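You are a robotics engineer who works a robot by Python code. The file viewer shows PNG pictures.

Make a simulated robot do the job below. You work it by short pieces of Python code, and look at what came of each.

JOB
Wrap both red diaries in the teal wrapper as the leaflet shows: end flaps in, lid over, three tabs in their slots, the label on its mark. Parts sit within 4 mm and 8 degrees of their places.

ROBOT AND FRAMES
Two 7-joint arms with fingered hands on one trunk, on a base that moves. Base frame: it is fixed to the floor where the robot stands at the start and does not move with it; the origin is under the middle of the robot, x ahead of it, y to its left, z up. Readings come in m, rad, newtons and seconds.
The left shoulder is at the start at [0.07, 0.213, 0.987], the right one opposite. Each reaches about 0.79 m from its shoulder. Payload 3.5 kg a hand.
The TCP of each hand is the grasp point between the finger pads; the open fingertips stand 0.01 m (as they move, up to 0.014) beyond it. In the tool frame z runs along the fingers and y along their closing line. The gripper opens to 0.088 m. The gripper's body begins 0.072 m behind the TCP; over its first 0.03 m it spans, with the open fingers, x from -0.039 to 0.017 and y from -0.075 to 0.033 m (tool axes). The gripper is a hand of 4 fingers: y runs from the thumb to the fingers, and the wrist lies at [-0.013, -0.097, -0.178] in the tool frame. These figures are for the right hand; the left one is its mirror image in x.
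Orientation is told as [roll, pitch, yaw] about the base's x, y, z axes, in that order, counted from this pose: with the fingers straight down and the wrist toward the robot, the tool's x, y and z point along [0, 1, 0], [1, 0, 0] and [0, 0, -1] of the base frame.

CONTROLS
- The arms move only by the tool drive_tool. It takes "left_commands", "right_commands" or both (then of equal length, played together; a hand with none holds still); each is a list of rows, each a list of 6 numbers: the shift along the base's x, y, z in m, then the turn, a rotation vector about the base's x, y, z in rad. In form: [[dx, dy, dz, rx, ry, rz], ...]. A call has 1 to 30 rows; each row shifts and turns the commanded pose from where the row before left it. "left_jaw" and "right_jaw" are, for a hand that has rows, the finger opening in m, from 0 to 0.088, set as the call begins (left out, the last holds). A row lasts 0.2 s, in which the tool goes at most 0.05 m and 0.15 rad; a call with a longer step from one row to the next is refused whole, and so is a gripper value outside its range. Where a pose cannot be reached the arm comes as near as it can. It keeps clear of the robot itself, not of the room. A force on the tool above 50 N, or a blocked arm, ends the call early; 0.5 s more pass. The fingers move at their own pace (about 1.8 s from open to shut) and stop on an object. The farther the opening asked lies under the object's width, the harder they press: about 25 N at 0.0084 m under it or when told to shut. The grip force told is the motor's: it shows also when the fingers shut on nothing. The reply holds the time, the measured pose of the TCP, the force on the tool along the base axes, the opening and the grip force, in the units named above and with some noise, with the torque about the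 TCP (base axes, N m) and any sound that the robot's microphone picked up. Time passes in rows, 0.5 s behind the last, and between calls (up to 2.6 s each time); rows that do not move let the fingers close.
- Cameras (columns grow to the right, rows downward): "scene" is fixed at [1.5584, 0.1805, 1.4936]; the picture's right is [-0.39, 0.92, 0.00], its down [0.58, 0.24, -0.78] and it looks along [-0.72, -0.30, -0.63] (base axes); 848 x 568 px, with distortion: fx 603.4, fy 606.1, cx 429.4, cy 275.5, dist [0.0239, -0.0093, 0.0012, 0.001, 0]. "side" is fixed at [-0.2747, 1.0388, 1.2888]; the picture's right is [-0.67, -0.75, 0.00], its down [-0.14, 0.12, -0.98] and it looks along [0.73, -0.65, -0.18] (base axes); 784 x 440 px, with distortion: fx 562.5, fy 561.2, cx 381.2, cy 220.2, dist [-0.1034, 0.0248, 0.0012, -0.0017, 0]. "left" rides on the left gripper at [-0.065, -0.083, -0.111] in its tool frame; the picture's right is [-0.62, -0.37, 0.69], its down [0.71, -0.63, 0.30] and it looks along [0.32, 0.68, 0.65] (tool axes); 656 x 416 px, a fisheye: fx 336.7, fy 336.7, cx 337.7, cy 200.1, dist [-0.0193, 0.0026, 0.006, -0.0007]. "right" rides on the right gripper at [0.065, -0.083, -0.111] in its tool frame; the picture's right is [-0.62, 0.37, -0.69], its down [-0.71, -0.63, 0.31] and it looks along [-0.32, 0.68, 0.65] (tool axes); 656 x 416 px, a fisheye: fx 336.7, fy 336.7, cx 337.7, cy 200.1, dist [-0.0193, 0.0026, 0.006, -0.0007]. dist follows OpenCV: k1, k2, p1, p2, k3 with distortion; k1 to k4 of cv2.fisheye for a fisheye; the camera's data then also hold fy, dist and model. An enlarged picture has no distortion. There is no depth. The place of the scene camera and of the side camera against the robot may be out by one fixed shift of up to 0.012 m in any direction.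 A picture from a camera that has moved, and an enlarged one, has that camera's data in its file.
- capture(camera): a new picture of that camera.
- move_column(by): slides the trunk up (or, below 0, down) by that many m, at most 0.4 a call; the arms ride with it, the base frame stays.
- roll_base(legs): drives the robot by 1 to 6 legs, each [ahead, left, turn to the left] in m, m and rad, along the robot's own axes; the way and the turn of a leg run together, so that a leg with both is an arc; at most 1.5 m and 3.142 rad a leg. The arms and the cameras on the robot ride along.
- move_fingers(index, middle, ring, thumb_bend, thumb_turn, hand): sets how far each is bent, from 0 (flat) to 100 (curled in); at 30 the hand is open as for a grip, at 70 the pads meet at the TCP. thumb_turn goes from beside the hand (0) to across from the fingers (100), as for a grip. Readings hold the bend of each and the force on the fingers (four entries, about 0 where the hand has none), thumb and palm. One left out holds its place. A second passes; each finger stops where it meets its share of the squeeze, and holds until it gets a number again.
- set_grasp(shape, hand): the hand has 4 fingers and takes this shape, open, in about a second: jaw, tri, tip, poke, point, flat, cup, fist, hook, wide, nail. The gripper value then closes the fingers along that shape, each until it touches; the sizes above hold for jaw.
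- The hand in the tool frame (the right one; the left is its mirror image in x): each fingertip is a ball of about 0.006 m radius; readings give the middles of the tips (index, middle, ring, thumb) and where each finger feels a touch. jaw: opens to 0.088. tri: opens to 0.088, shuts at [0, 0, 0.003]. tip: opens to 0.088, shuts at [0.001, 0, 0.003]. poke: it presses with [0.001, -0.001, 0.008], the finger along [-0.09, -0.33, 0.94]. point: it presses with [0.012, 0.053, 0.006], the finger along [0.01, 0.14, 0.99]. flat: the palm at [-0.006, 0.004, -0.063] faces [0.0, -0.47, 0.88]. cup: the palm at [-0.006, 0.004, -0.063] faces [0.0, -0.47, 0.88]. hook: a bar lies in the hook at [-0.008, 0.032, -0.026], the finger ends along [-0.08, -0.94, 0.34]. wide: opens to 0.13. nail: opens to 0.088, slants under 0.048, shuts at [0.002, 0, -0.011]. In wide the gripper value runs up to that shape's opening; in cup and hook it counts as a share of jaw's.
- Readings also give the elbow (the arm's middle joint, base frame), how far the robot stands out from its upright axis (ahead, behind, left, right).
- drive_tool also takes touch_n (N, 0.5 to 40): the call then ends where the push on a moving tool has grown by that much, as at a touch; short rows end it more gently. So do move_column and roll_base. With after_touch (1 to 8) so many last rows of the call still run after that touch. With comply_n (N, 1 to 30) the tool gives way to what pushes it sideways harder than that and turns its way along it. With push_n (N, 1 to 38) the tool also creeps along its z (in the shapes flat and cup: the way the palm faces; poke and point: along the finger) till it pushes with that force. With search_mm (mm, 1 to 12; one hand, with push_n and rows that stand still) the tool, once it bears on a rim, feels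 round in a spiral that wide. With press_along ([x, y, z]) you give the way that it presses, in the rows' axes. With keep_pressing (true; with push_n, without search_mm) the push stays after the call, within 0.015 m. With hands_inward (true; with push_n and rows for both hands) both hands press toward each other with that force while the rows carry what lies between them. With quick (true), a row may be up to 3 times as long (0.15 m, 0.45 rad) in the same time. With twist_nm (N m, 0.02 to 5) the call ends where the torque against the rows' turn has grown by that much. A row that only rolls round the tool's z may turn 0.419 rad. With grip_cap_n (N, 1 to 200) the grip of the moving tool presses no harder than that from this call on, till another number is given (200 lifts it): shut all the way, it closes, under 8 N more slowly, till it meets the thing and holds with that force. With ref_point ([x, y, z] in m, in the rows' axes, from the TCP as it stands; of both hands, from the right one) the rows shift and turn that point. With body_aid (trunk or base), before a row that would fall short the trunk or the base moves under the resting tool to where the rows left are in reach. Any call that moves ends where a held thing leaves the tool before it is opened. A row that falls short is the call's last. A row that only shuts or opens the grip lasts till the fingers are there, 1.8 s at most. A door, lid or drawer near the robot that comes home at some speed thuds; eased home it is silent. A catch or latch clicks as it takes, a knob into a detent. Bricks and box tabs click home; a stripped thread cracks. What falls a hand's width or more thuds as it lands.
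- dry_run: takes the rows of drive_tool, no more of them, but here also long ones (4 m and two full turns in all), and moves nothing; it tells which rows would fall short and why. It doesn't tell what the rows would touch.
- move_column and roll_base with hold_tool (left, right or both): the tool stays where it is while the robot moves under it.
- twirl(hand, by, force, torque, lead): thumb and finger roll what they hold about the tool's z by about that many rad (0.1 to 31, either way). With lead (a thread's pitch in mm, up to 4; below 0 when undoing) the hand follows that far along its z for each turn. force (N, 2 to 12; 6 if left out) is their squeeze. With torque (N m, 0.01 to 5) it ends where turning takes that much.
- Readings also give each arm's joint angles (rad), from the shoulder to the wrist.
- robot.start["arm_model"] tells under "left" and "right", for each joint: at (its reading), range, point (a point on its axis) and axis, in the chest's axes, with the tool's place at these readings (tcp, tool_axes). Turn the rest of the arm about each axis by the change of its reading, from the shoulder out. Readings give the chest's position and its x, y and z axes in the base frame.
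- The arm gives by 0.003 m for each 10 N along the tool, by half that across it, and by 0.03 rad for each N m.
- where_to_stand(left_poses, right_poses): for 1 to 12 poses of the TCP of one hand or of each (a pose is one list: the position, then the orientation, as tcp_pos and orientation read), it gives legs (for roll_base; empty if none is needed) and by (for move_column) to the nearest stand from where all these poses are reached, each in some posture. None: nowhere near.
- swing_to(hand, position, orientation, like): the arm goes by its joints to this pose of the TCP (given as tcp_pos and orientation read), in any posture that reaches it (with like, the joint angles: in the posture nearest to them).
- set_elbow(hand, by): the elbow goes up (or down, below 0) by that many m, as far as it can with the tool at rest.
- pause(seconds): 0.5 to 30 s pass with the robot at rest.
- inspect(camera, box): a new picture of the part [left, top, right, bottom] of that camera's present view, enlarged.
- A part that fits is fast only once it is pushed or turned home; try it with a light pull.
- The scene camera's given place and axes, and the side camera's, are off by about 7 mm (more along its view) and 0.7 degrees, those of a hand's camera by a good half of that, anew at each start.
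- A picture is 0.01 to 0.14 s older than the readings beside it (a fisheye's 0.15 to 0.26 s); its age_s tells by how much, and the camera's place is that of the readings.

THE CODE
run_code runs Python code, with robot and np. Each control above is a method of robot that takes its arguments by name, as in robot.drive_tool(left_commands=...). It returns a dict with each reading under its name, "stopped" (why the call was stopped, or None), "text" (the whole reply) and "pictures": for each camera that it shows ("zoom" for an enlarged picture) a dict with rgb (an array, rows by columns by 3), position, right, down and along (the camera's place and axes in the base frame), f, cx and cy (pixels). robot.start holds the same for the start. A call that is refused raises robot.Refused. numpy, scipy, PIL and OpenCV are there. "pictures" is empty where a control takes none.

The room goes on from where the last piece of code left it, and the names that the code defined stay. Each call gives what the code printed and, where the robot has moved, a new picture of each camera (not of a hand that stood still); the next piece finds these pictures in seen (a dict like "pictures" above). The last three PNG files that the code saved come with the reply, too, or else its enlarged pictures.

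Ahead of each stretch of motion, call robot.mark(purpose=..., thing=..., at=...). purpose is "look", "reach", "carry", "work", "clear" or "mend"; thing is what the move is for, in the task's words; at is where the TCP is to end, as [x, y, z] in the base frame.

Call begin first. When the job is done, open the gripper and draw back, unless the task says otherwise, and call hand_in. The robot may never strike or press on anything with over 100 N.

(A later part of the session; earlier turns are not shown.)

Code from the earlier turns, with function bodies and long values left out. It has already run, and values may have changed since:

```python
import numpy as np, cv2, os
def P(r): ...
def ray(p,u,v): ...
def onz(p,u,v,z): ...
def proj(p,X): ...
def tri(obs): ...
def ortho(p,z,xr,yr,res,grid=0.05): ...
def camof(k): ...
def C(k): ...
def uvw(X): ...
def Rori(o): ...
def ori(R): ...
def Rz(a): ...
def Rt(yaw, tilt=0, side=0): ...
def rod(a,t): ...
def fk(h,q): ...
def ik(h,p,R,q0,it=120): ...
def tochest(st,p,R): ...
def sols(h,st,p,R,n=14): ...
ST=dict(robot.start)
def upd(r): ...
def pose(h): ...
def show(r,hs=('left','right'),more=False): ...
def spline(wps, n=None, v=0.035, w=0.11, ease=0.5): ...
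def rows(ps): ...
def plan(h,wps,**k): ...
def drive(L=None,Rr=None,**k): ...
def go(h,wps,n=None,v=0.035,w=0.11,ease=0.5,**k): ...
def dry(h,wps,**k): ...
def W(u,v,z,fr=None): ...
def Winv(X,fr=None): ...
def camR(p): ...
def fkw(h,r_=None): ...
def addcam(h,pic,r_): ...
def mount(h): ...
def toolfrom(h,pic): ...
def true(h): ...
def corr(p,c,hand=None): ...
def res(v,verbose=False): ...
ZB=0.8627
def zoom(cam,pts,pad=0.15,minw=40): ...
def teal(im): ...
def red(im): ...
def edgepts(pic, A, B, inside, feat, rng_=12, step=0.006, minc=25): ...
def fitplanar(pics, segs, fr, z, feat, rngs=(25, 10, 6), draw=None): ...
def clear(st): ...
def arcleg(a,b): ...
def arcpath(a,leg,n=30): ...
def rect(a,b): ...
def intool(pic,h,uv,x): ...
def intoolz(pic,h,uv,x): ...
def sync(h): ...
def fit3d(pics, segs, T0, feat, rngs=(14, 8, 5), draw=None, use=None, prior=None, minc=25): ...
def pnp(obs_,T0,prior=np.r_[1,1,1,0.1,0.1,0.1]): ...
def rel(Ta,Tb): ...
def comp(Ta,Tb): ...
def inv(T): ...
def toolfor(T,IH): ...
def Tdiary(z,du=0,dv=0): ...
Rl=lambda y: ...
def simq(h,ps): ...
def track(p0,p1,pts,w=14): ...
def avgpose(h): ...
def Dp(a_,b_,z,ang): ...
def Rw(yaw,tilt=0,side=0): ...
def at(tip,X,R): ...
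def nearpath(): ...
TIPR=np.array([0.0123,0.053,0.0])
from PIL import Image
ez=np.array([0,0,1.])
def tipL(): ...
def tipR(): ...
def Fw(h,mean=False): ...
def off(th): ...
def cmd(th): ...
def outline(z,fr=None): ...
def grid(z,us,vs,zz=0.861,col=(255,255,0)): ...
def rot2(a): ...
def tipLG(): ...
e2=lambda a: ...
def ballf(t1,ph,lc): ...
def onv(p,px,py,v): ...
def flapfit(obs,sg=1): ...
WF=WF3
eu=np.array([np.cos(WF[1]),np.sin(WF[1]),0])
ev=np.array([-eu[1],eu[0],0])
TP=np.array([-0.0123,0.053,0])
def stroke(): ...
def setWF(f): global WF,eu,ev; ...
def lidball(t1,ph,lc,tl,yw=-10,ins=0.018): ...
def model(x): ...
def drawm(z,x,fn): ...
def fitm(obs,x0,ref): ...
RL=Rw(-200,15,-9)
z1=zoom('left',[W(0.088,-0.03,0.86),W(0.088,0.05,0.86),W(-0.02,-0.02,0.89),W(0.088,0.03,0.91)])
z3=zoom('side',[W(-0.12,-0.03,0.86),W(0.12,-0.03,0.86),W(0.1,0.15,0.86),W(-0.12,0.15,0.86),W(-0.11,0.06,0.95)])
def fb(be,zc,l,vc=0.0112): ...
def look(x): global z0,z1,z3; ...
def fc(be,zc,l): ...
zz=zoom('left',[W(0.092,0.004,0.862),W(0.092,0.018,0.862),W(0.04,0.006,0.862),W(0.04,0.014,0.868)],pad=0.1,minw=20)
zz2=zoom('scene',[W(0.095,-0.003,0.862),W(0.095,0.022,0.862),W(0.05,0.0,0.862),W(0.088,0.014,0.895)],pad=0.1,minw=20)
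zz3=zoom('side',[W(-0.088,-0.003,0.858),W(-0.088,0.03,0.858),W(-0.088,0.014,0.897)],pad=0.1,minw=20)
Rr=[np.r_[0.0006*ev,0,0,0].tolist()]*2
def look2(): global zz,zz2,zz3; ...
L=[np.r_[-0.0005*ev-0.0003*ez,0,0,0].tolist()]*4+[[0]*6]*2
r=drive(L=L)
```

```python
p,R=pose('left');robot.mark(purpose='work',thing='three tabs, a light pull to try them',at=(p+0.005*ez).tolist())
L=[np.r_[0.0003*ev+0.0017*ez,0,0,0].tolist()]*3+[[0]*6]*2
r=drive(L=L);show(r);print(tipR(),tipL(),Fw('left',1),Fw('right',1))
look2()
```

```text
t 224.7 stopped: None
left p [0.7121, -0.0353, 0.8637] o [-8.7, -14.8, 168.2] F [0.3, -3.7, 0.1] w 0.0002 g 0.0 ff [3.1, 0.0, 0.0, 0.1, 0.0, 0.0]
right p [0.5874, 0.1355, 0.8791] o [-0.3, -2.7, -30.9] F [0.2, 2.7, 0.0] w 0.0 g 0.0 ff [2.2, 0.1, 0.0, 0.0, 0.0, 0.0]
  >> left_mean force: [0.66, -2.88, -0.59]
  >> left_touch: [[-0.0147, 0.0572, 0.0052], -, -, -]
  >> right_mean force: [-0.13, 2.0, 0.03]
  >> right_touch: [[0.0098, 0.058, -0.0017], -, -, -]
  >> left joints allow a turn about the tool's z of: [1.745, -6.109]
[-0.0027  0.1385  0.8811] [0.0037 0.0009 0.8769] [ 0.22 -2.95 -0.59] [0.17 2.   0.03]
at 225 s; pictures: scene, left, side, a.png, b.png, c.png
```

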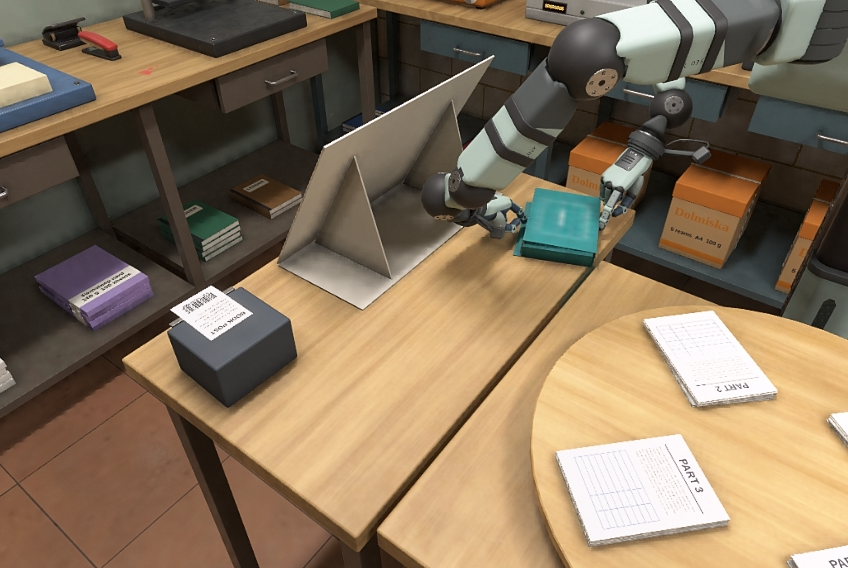

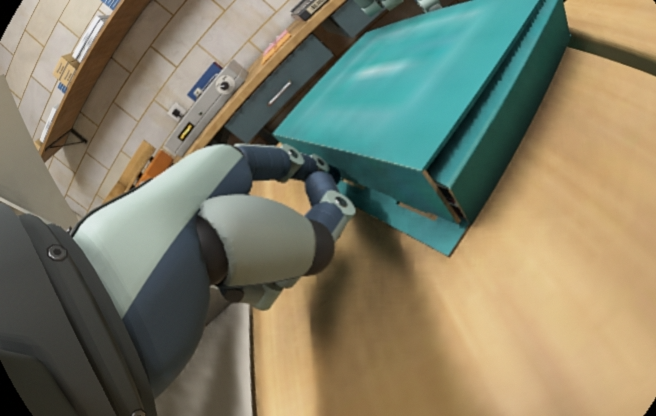

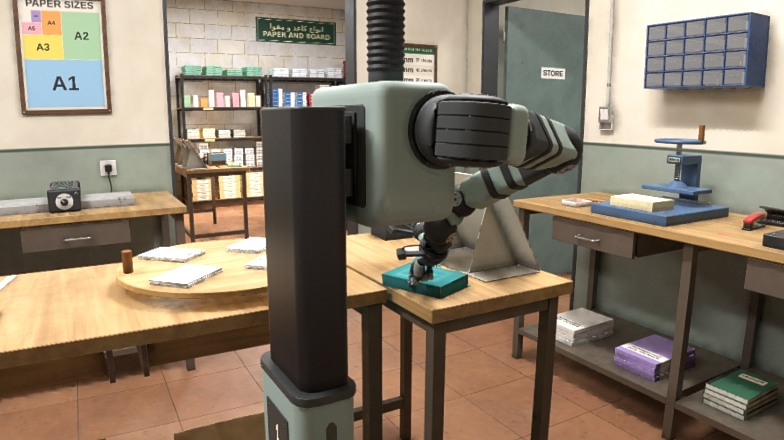

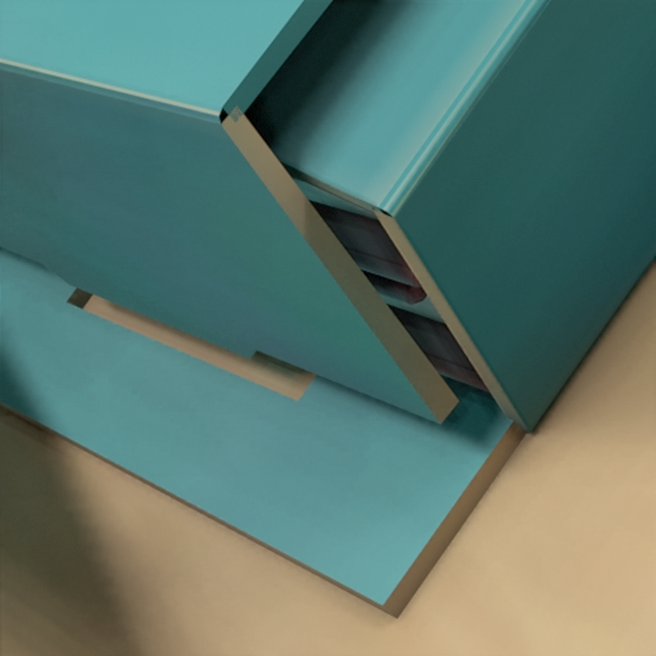

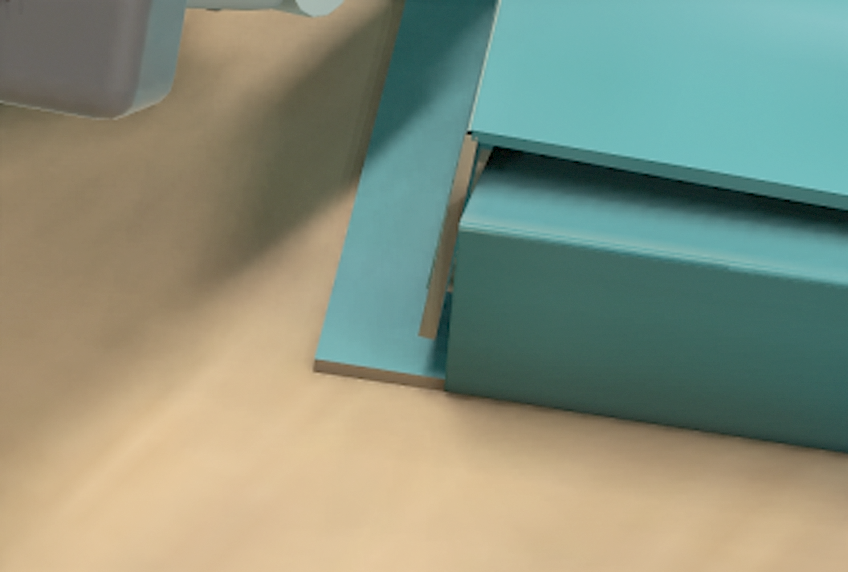

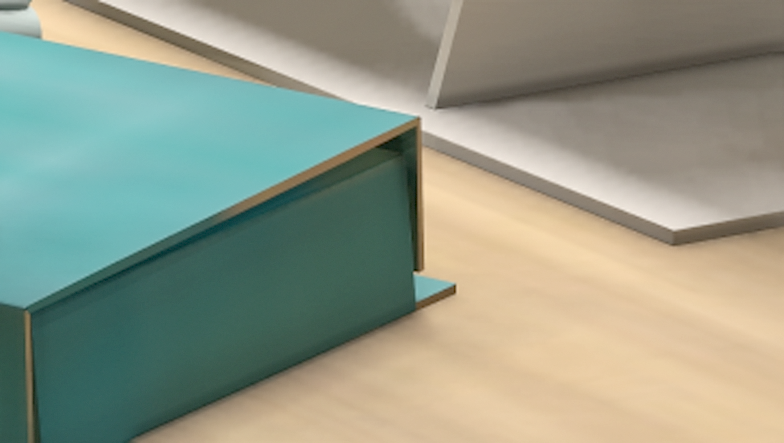

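```python
p,R=pose('left');robot.mark(purpose='work',thing='three tabs into their slots',at=(p-0.007*ez).tolist())
L=[np.r_[-0.0015*ez,0,0,0].tolist()]*5+[[0]*6]*2
r=drive(L=L);show(r);print(tipR(),tipL(),Fw('left',1),Fw('right',1))
look2()
```

```text
t 226.3 stopped: None
left p [0.7121, -0.0355, 0.8551] o [-8.7, -15.0, 168.1] F [-1.0, -2.0, 1.0] w 0.0804 g 0.2 ff [1.9, 0.0, 0.0, 0.1, 0.0, 0.1]
right p [0.5871, 0.1356, 0.8789] o [-0.3, -2.7, -30.9] F [-0.2, 2.0, 0.0] w 0.0 g 0.1 ff [2.4, 0.0, 0.1, 0.1, 0.0, 0.0]
  >> left_mean force: [-0.1, -1.91, 0.53]
  >> left_touch: [[-0.0146, 0.058, 0.0037], -, -, -]
  >> right_mean force: [-0.63, 2.62, 0.1]
  >> right_touch: [[0.0086, 0.0578, -0.0034], -, -, -]
  >> left joints allow a turn about the tool's z of: [1.745, -6.109]
  >> heard: click, click, click
[-0.0018  0.1383  0.8822] [0.003  0.0019 0.8709] [-0.39 -1.87  0.53] [-0.23  2.68  0.1 ]
at 226 s; pictures: scene, left, side, a.png, b.png, c.png
```

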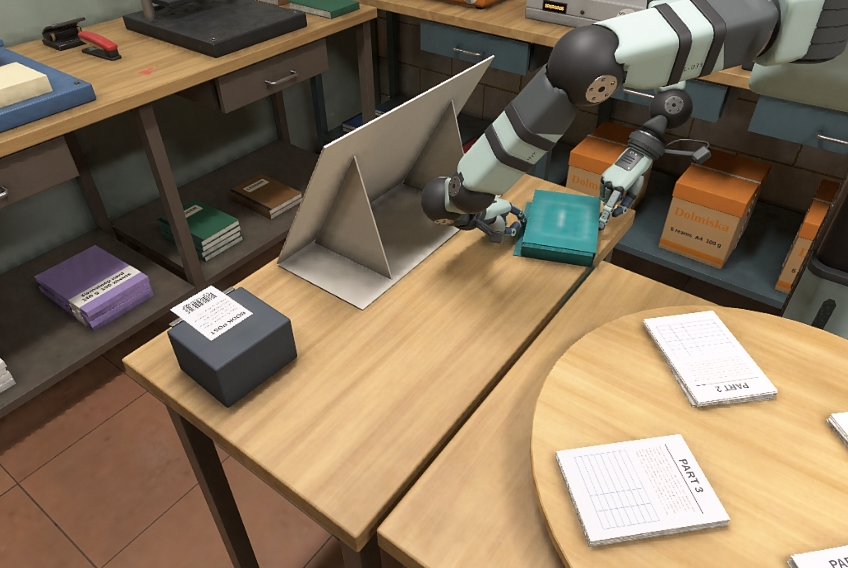

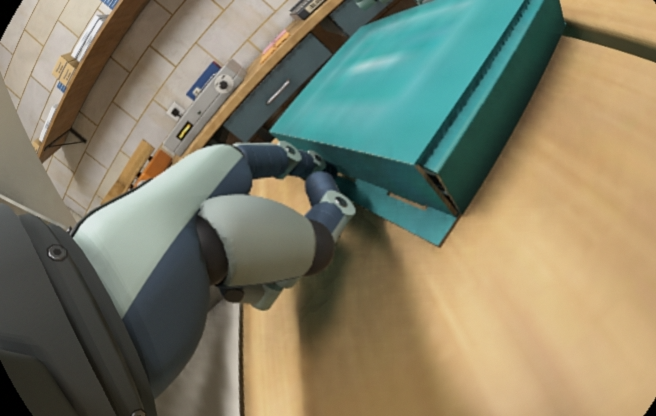

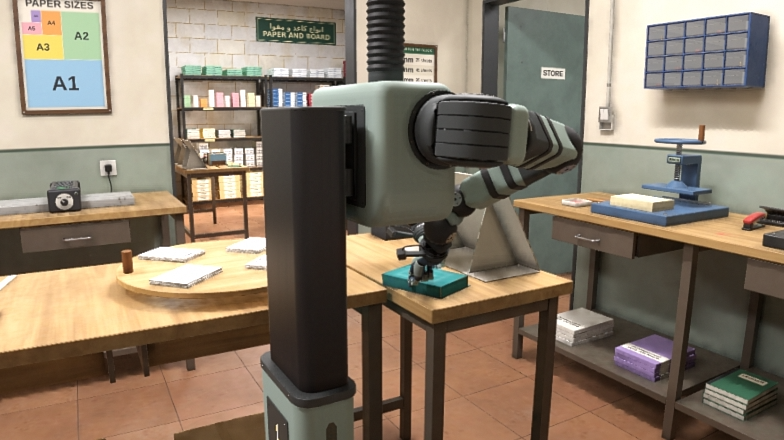

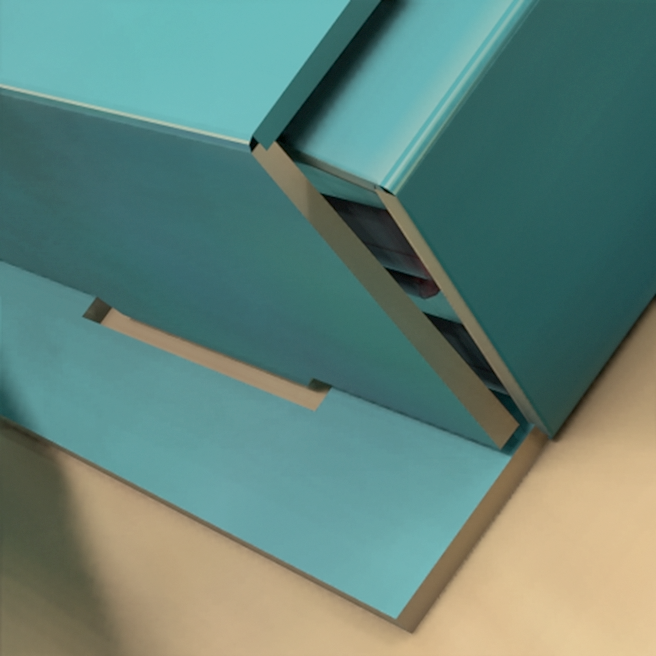

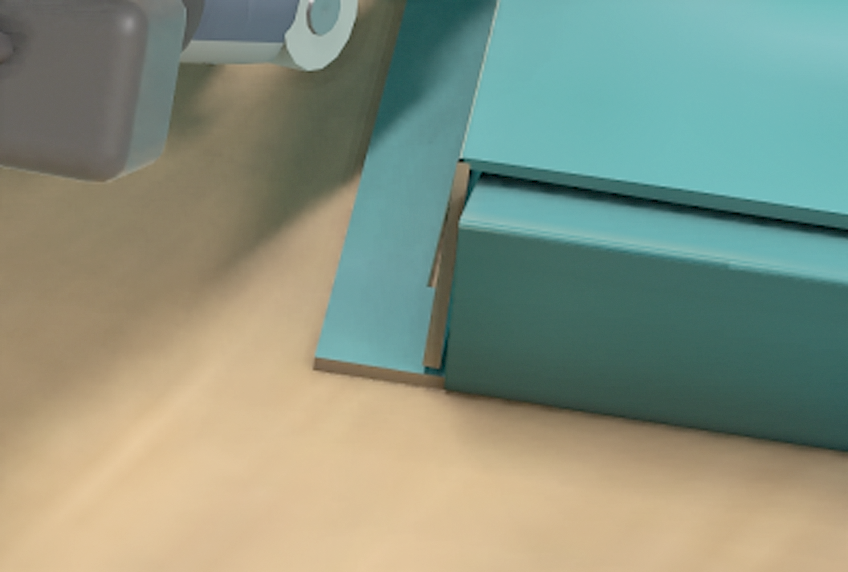

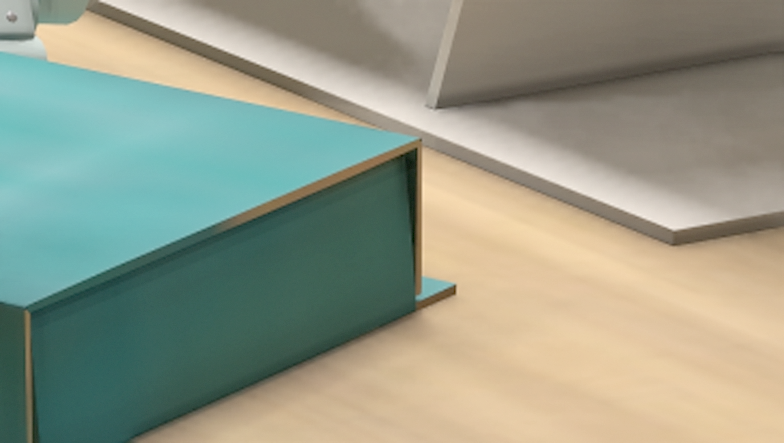

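```python
setWF((W(0,-0.0027,0)[:2],WF[1]))
p,R=avgpose('right');ST['right_tcp_pos']=p.tolist();t0=Winv(p+R@TIPR);print(t0)
RR=Rw(-35,8)
rw=[at(TIPR,W(t0[0],t0[1]+0.005,t0[2]+0.006),Rw(-40,3)),at(TIPR,W(-0.004,0.14,0.908),Rw(-39,4)),at(TIPR,W(-0.012,0.075,0.915),Rw(-37,6)),at(TIPR,W(-0.018,0.021,0.908),RR),at(TIPR,W(-0.018,0.019,0.8985),RR)]
Rr=plan('right',rw,n=11,v=0.02);print(robot.dry_run(right_commands=Rr)['text'])
robot.mark(purpose='work',thing='three tabs, pressed home at the lid\'s front edge',at=rw[-1][0].tolist())
r=drive(Rr=Rr);show(r);print(tipR(),tipL())
r=drive(Rr=[[0,0,-0.002,0,0,0]]*2+[[0]*6]*5,push_n=11,press_along=[0,0,-1]);show(r);print(tipR(),tipL(),Fw('left',1),Fw('right',1))
look2()
```

```text
WF shift [-0.     -0.0027] 0.0
[-0.0018  0.1407  0.8819]
every row is in reach
right fingertips at the last pose, as now bent (base frame): [[0.641, -0.004, 0.898], [0.574, 0.007, 0.937], [0.566, -0.003, 0.941], [0.616, 0.012, 0.917]]
t 229.1 stopped: None
left p [0.7125, -0.0354, 0.8547] o [-8.7, -14.8, 168.0] F [0.0, 0.2, 1.0] w 0.0804 g 0.2 ff [0.4, 0.0, 0.0, 0.0, 0.0, 0.0]
right p [0.5902, 0.0084, 0.8907] o [0.1, -8.1, -26.8] F [-0.5, -1.0, -0.2] w 0.0 g 0.1 ff [0.0, 0.1, 0.0, 0.0, 0.0, 0.1]
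  >> left_touch: [[-0.0164, 0.0573, 0.0038], -, -, -]
  >> right joints allow a turn about the tool's z of: [1.047, -1.047]
[-0.0176  0.0172  0.8979] [0.0051 0.0049 0.87  ]
t 230.8 stopped: None
left p [0.7125, -0.035, 0.8549] o [-8.7, -14.8, 168.0] F [0.3, -0.8, -1.0] w 0.0 g 0.0 ff [1.1, 0.0, 0.1, 0.1, 0.1, 0.1]
right p [0.5903, 0.0064, 0.8852] o [0.3, -9.5, -27.0] F [-0.9, -0.3, 11.4] w 0.0 g 0.0 ff [10.4, 0.0, 0.0, 0.0, 0.0, 0.0]
  >> left_mean force: [0.33, -0.7, -0.06]
  >> left_touch: [[-0.0146, 0.058, 0.004], -, -, -]
  >> right_mean force: [-3.35, 0.69, 11.24]
  >> right_touch: [[0.0128, 0.055, 0.0028], -, -, -]
  >> right joints allow a turn about the tool's z of: [1.047, -1.047]
[-0.017   0.0149  0.8953] [0.0039 0.0047 0.8708] [ 0.22 -0.74 -0.06] [-3.21  1.19 11.24]
at 231 s; pictures: scene, right, left, side, a.png, b.png, c.png
```

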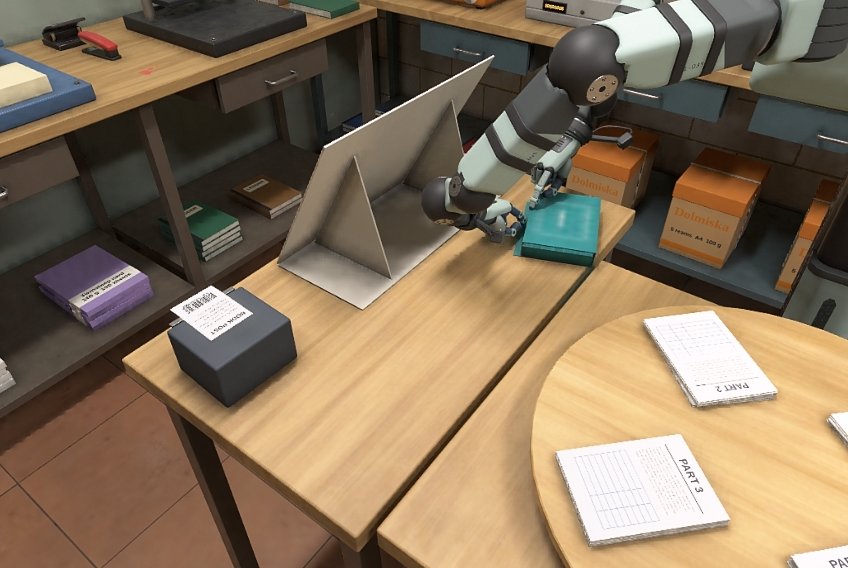

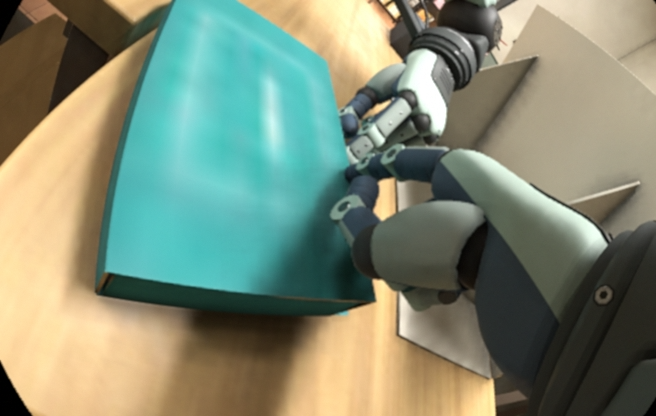

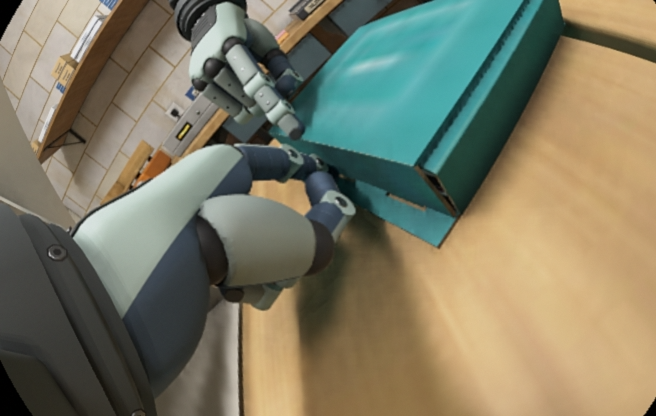

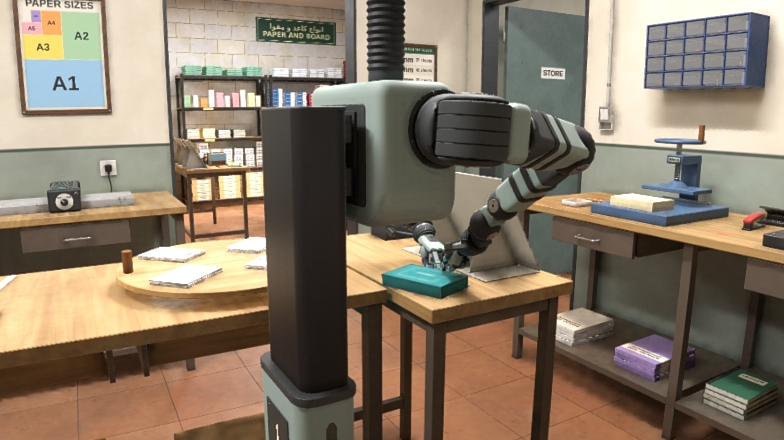

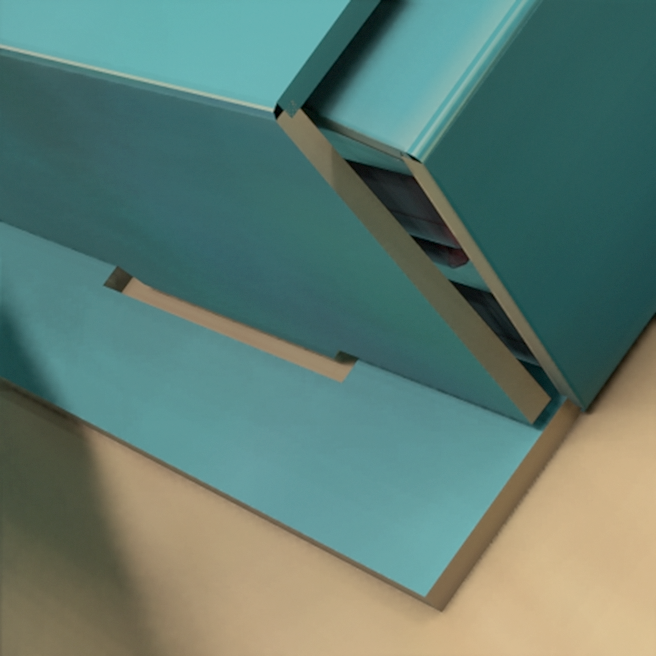

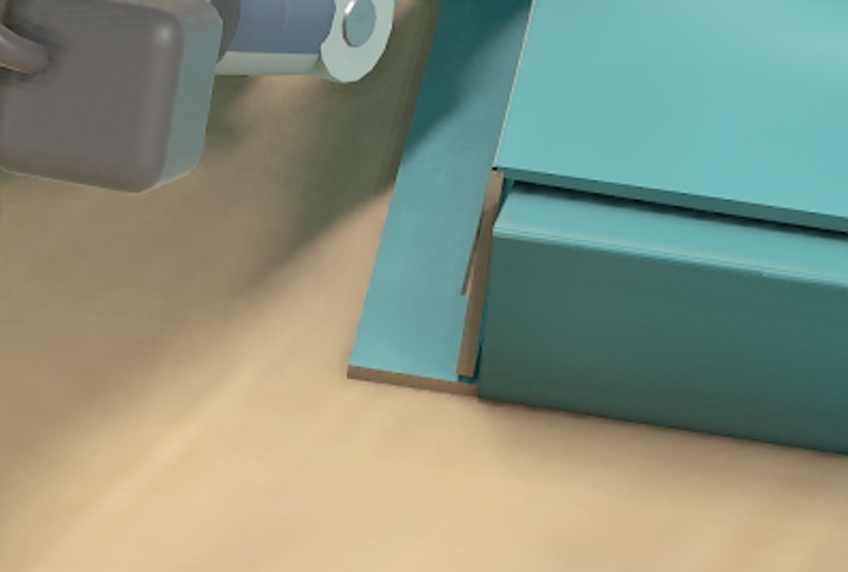

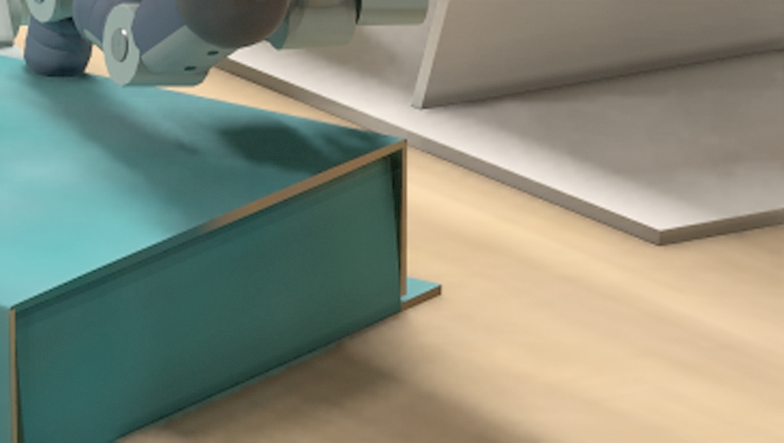

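```python
c=Winv(onz(zz2,349,367,ZB));print(c)
setWF((W(c[0]-0.088,c[1],0)[:2],WF[1]))
p,R=avgpose('left');ST['left_tcp_pos']=p.tolist();t0=Winv(p+R@TP);print(t0)
RL2=Rw(-183,15)
lw=[at(TP,W(t0[0]+0.006,t0[1]-0.008,0.875),RL),at(TP,W(0.075,-0.014,0.884),Rw(-196,15,-5)),at(TP,W(0.112,0.005,0.885),Rw(-190,15,-2)),at(TP,W(0.113,0.055,0.882),RL2),at(TP,W(0.103,0.062,0.881),RL2),at(TP,W(0.0945,0.062,0.881),RL2)]
L=plan('left',lw,n=14,v=0.02,ease=0.8);print(robot.dry_run(left_commands=L)['text'])
robot.mark(purpose='work',thing='far end flap, pushed fully in',at=lw[-1][0].tolist())
r=drive(L=L+[[0]*6]*2);show(r);print(tipR(),tipL(),Fw('left',1),Fw('right',1),ST['left_fingertips'][0])
def look3():
    global z1,z3
    z3=zoom('side',[W(0.105,0.13,0.858),W(0.06,0.13,0.858),W(0.088,0.13,0.897)],pad=0.1,minw=20)
    im=(255*(z3['rgb']/255.)**0.6).astype(np.uint8);Image.fromarray(im).save('c.png')
    z1=zoom('left',[W(0.1,0.135,0.858),W(0.08,0.135,0.858),W(0.08,0.135,0.897),W(0.1,0.10,0.89)],pad=0.2,minw=20)
    im=(255*(z1['rgb']/255.)**0.7).astype(np.uint8);Image.fromarray(im).save('a.png')
look3()
```

```text
[ 8.740e-02 -8.000e-04  8.627e-01]
WF shift [-0.0006 -0.0008] 0.0
[0.0052 0.0064 0.8702]
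every row is in reach
left fingertips at the last pose, as now bent (base frame): [[0.745, 0.055, 0.881], [0.816, 0.043, 0.912], [0.821, 0.03, 0.916], [0.776, 0.062, 0.895]]
t 234.5 stopped: None
left p [0.7993, 0.0485, 0.8683] o [-0.2, -14.8, -174.4] F [2.2, 0.2, 0.4] w 0.0808 g 0.1 ff [2.7, 0.0, 0.1, 0.0, 0.0, 0.1]
right p [0.5927, 0.0063, 0.8863] o [0.4, -9.7, -27.0] F [-0.8, -0.5, 11.3] w 0.0805 g 0.1 ff [11.3, 0.0, 0.0, 0.1, 0.0, 0.1]
  >> left_mean force: [2.78, 0.08, 0.75]
  >> left_touch: [[-0.0082, 0.0553, 0.0049], -, -, -]
  >> right_mean force: [-0.53, -0.2, 11.41]
  >> right_touch: [[0.0125, 0.0545, 0.0041], -, -, -]
  >> left joints allow a turn about the tool's z of: [1.745, -2.269]
[-0.0161  0.0163  0.8957] [0.0992 0.061  0.8807] [ 2.76 -0.34  0.75] [-0.55 -0.12 11.41] [-0.0105, 0.0495, 0.0007]
at 234 s; pictures: scene, right, left, side, c.png, a.png
```

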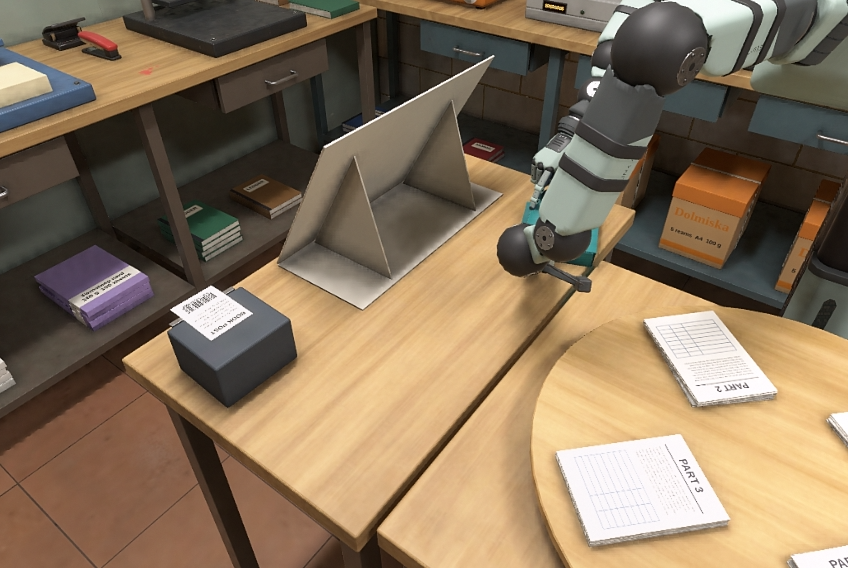

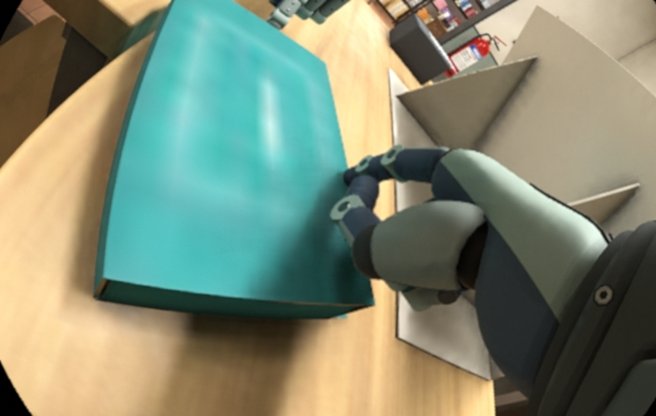

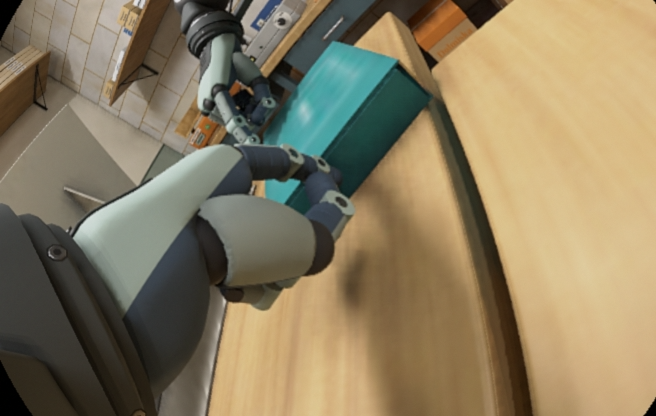

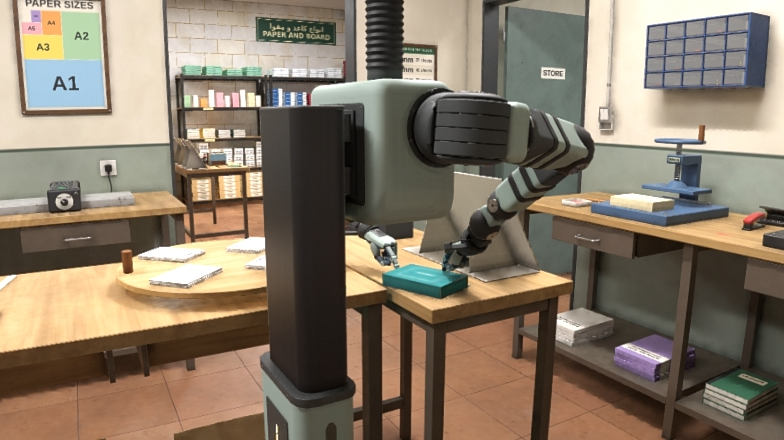

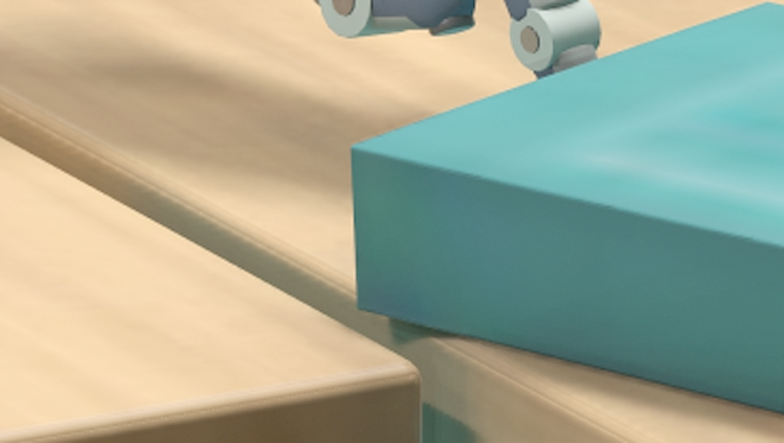

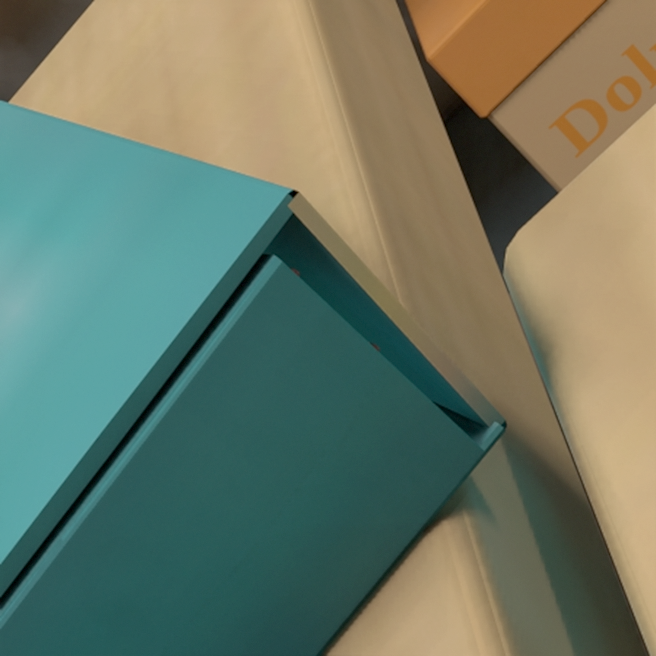

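```python
r=drive(L=[np.r_[-0.001*eu,0,0,0].tolist()]*2+[[0]*6]*2);print(ST['left_finger forces'][0],Fw('left',1),tipL())
look3();Image.open('a.png').save('b.png')
r=upd(robot.pause(seconds=2.5));print(ST['left_finger forces'][0],Fw('left',1),tipL())
p,R=pose('left');robot.mark(purpose='clear',thing='far end flap',at=(p+0.02*eu).tolist())
r=drive(L=[np.r_[d*eu,0,0,0].tolist() for d in (0.002,0.003,0.004,0.005,0.004,0.002)]);show(r)
look3()
```

```text
5.9 [ 5.85 -0.45  1.55] [0.0964 0.0615 0.8803]
6.4 [ 6.37 -0.44  0.65] [0.0926 0.0628 0.8811]
t 240.4 stopped: None
left p [0.8163, 0.0515, 0.8673] o [-0.1, -15.1, -174.0] F [0.5, -0.2, 0.9] w 0.0001 g 0.1 ff [0.0, 0.0, 0.0, 0.0, 0.1, 0.0]
right p [0.5909, 0.0062, 0.8858] o [0.4, -9.7, -26.9] F [-3.1, 0.7, 11.6] w 0.0805 g 0.1 ff [11.6, 0.0, 0.1, 0.0, 0.1, 0.0]
  >> right_touch: [[0.013, 0.0535, 0.0037], -, -, -]
  >> left joints allow a turn about the tool's z of: [1.745, -5.934]
at 240 s; pictures: scene, left, side, b.png, c.png, a.png
```

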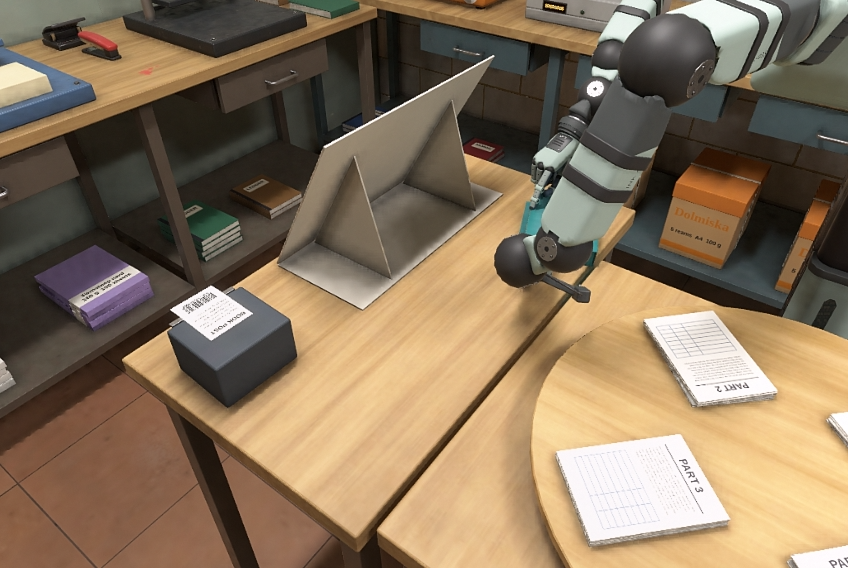

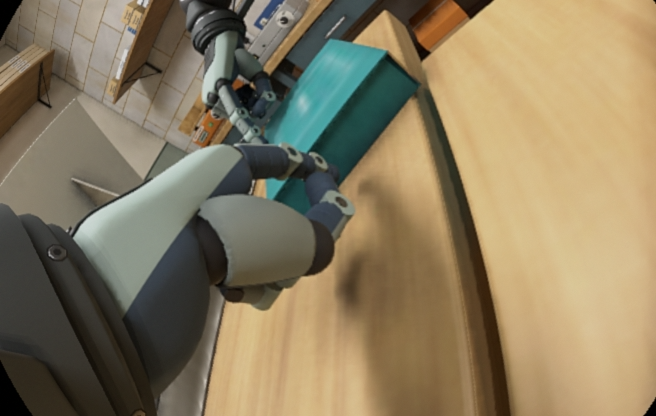

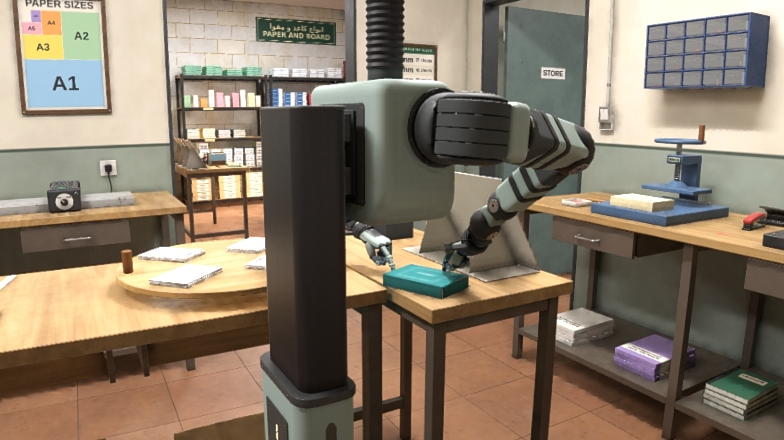

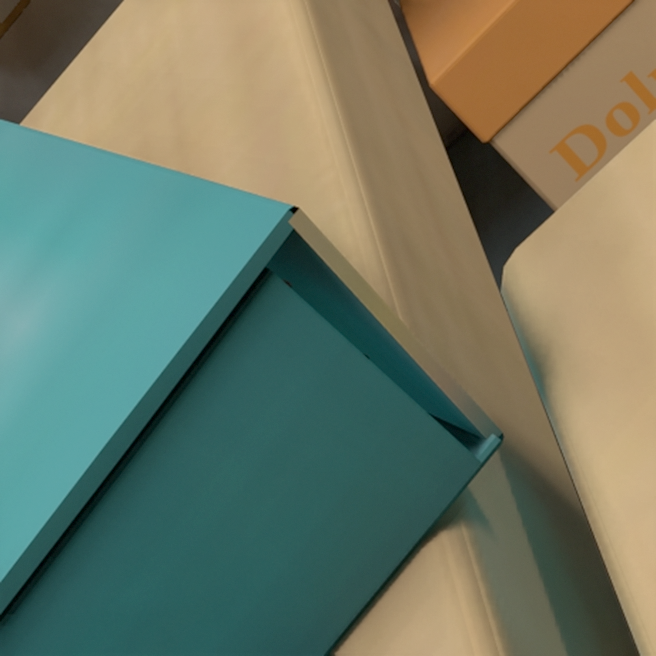

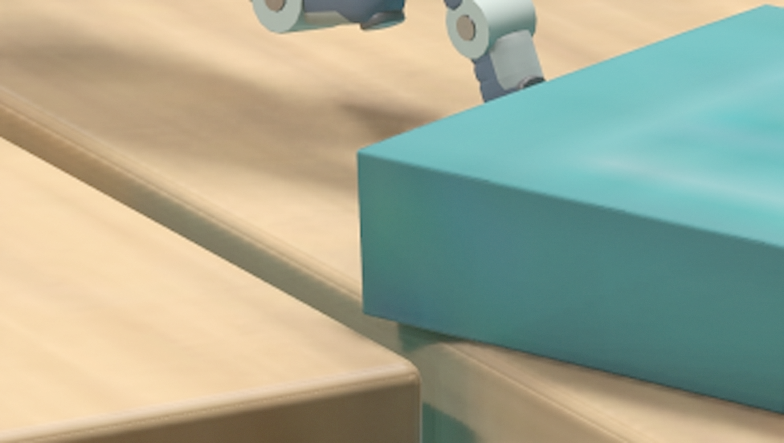

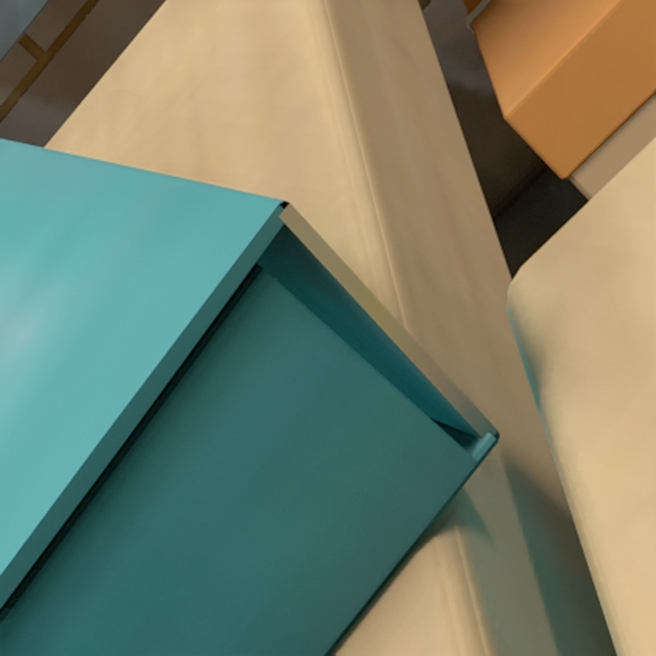

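```python
import os
print(sorted(os.listdir('.')))
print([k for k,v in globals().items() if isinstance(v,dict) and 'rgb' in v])
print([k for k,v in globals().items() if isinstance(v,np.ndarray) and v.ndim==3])
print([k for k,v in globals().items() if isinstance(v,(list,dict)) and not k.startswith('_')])
```

```text
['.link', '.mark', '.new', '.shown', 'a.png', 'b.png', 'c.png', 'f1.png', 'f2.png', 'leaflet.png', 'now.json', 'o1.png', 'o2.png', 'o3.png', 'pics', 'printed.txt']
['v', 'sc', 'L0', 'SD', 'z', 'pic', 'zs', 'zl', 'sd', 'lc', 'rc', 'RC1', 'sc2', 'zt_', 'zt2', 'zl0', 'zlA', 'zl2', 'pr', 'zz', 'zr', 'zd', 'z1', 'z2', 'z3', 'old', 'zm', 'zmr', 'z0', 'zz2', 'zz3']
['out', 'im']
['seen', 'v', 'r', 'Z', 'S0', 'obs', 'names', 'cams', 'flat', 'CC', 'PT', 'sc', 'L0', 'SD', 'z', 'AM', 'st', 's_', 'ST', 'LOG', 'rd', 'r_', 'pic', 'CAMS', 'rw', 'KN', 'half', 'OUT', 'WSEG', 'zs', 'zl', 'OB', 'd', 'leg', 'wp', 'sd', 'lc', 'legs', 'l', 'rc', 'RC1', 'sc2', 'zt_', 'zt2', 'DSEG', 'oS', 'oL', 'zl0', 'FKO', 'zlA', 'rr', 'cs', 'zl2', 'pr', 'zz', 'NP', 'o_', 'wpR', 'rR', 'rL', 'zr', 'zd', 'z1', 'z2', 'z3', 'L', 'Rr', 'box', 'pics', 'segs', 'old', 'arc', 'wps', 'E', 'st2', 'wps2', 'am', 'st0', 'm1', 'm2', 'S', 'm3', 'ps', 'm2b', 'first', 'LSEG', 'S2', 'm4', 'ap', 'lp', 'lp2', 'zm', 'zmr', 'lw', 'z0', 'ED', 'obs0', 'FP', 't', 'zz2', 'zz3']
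at 240 s; pictures: none, as the robot has not moved
```

```python
im=Image.open('leaflet.png');print(im.size);im.save('a.png')
zl=zoom('scene',[[1.1711,-0.2884,0.937],[1.0818,-0.3599,0.937],[1.1445,-0.3788,0.937],[1.108,-0.269,0.937],[1.2,-0.3,0.87],[1.05,-0.4,0.94]])
Image.fromarray(zl['rgb']).save('b.png')
```

```text
(1500, 1080)
at 240 s; pictures: a.png, b.png
```

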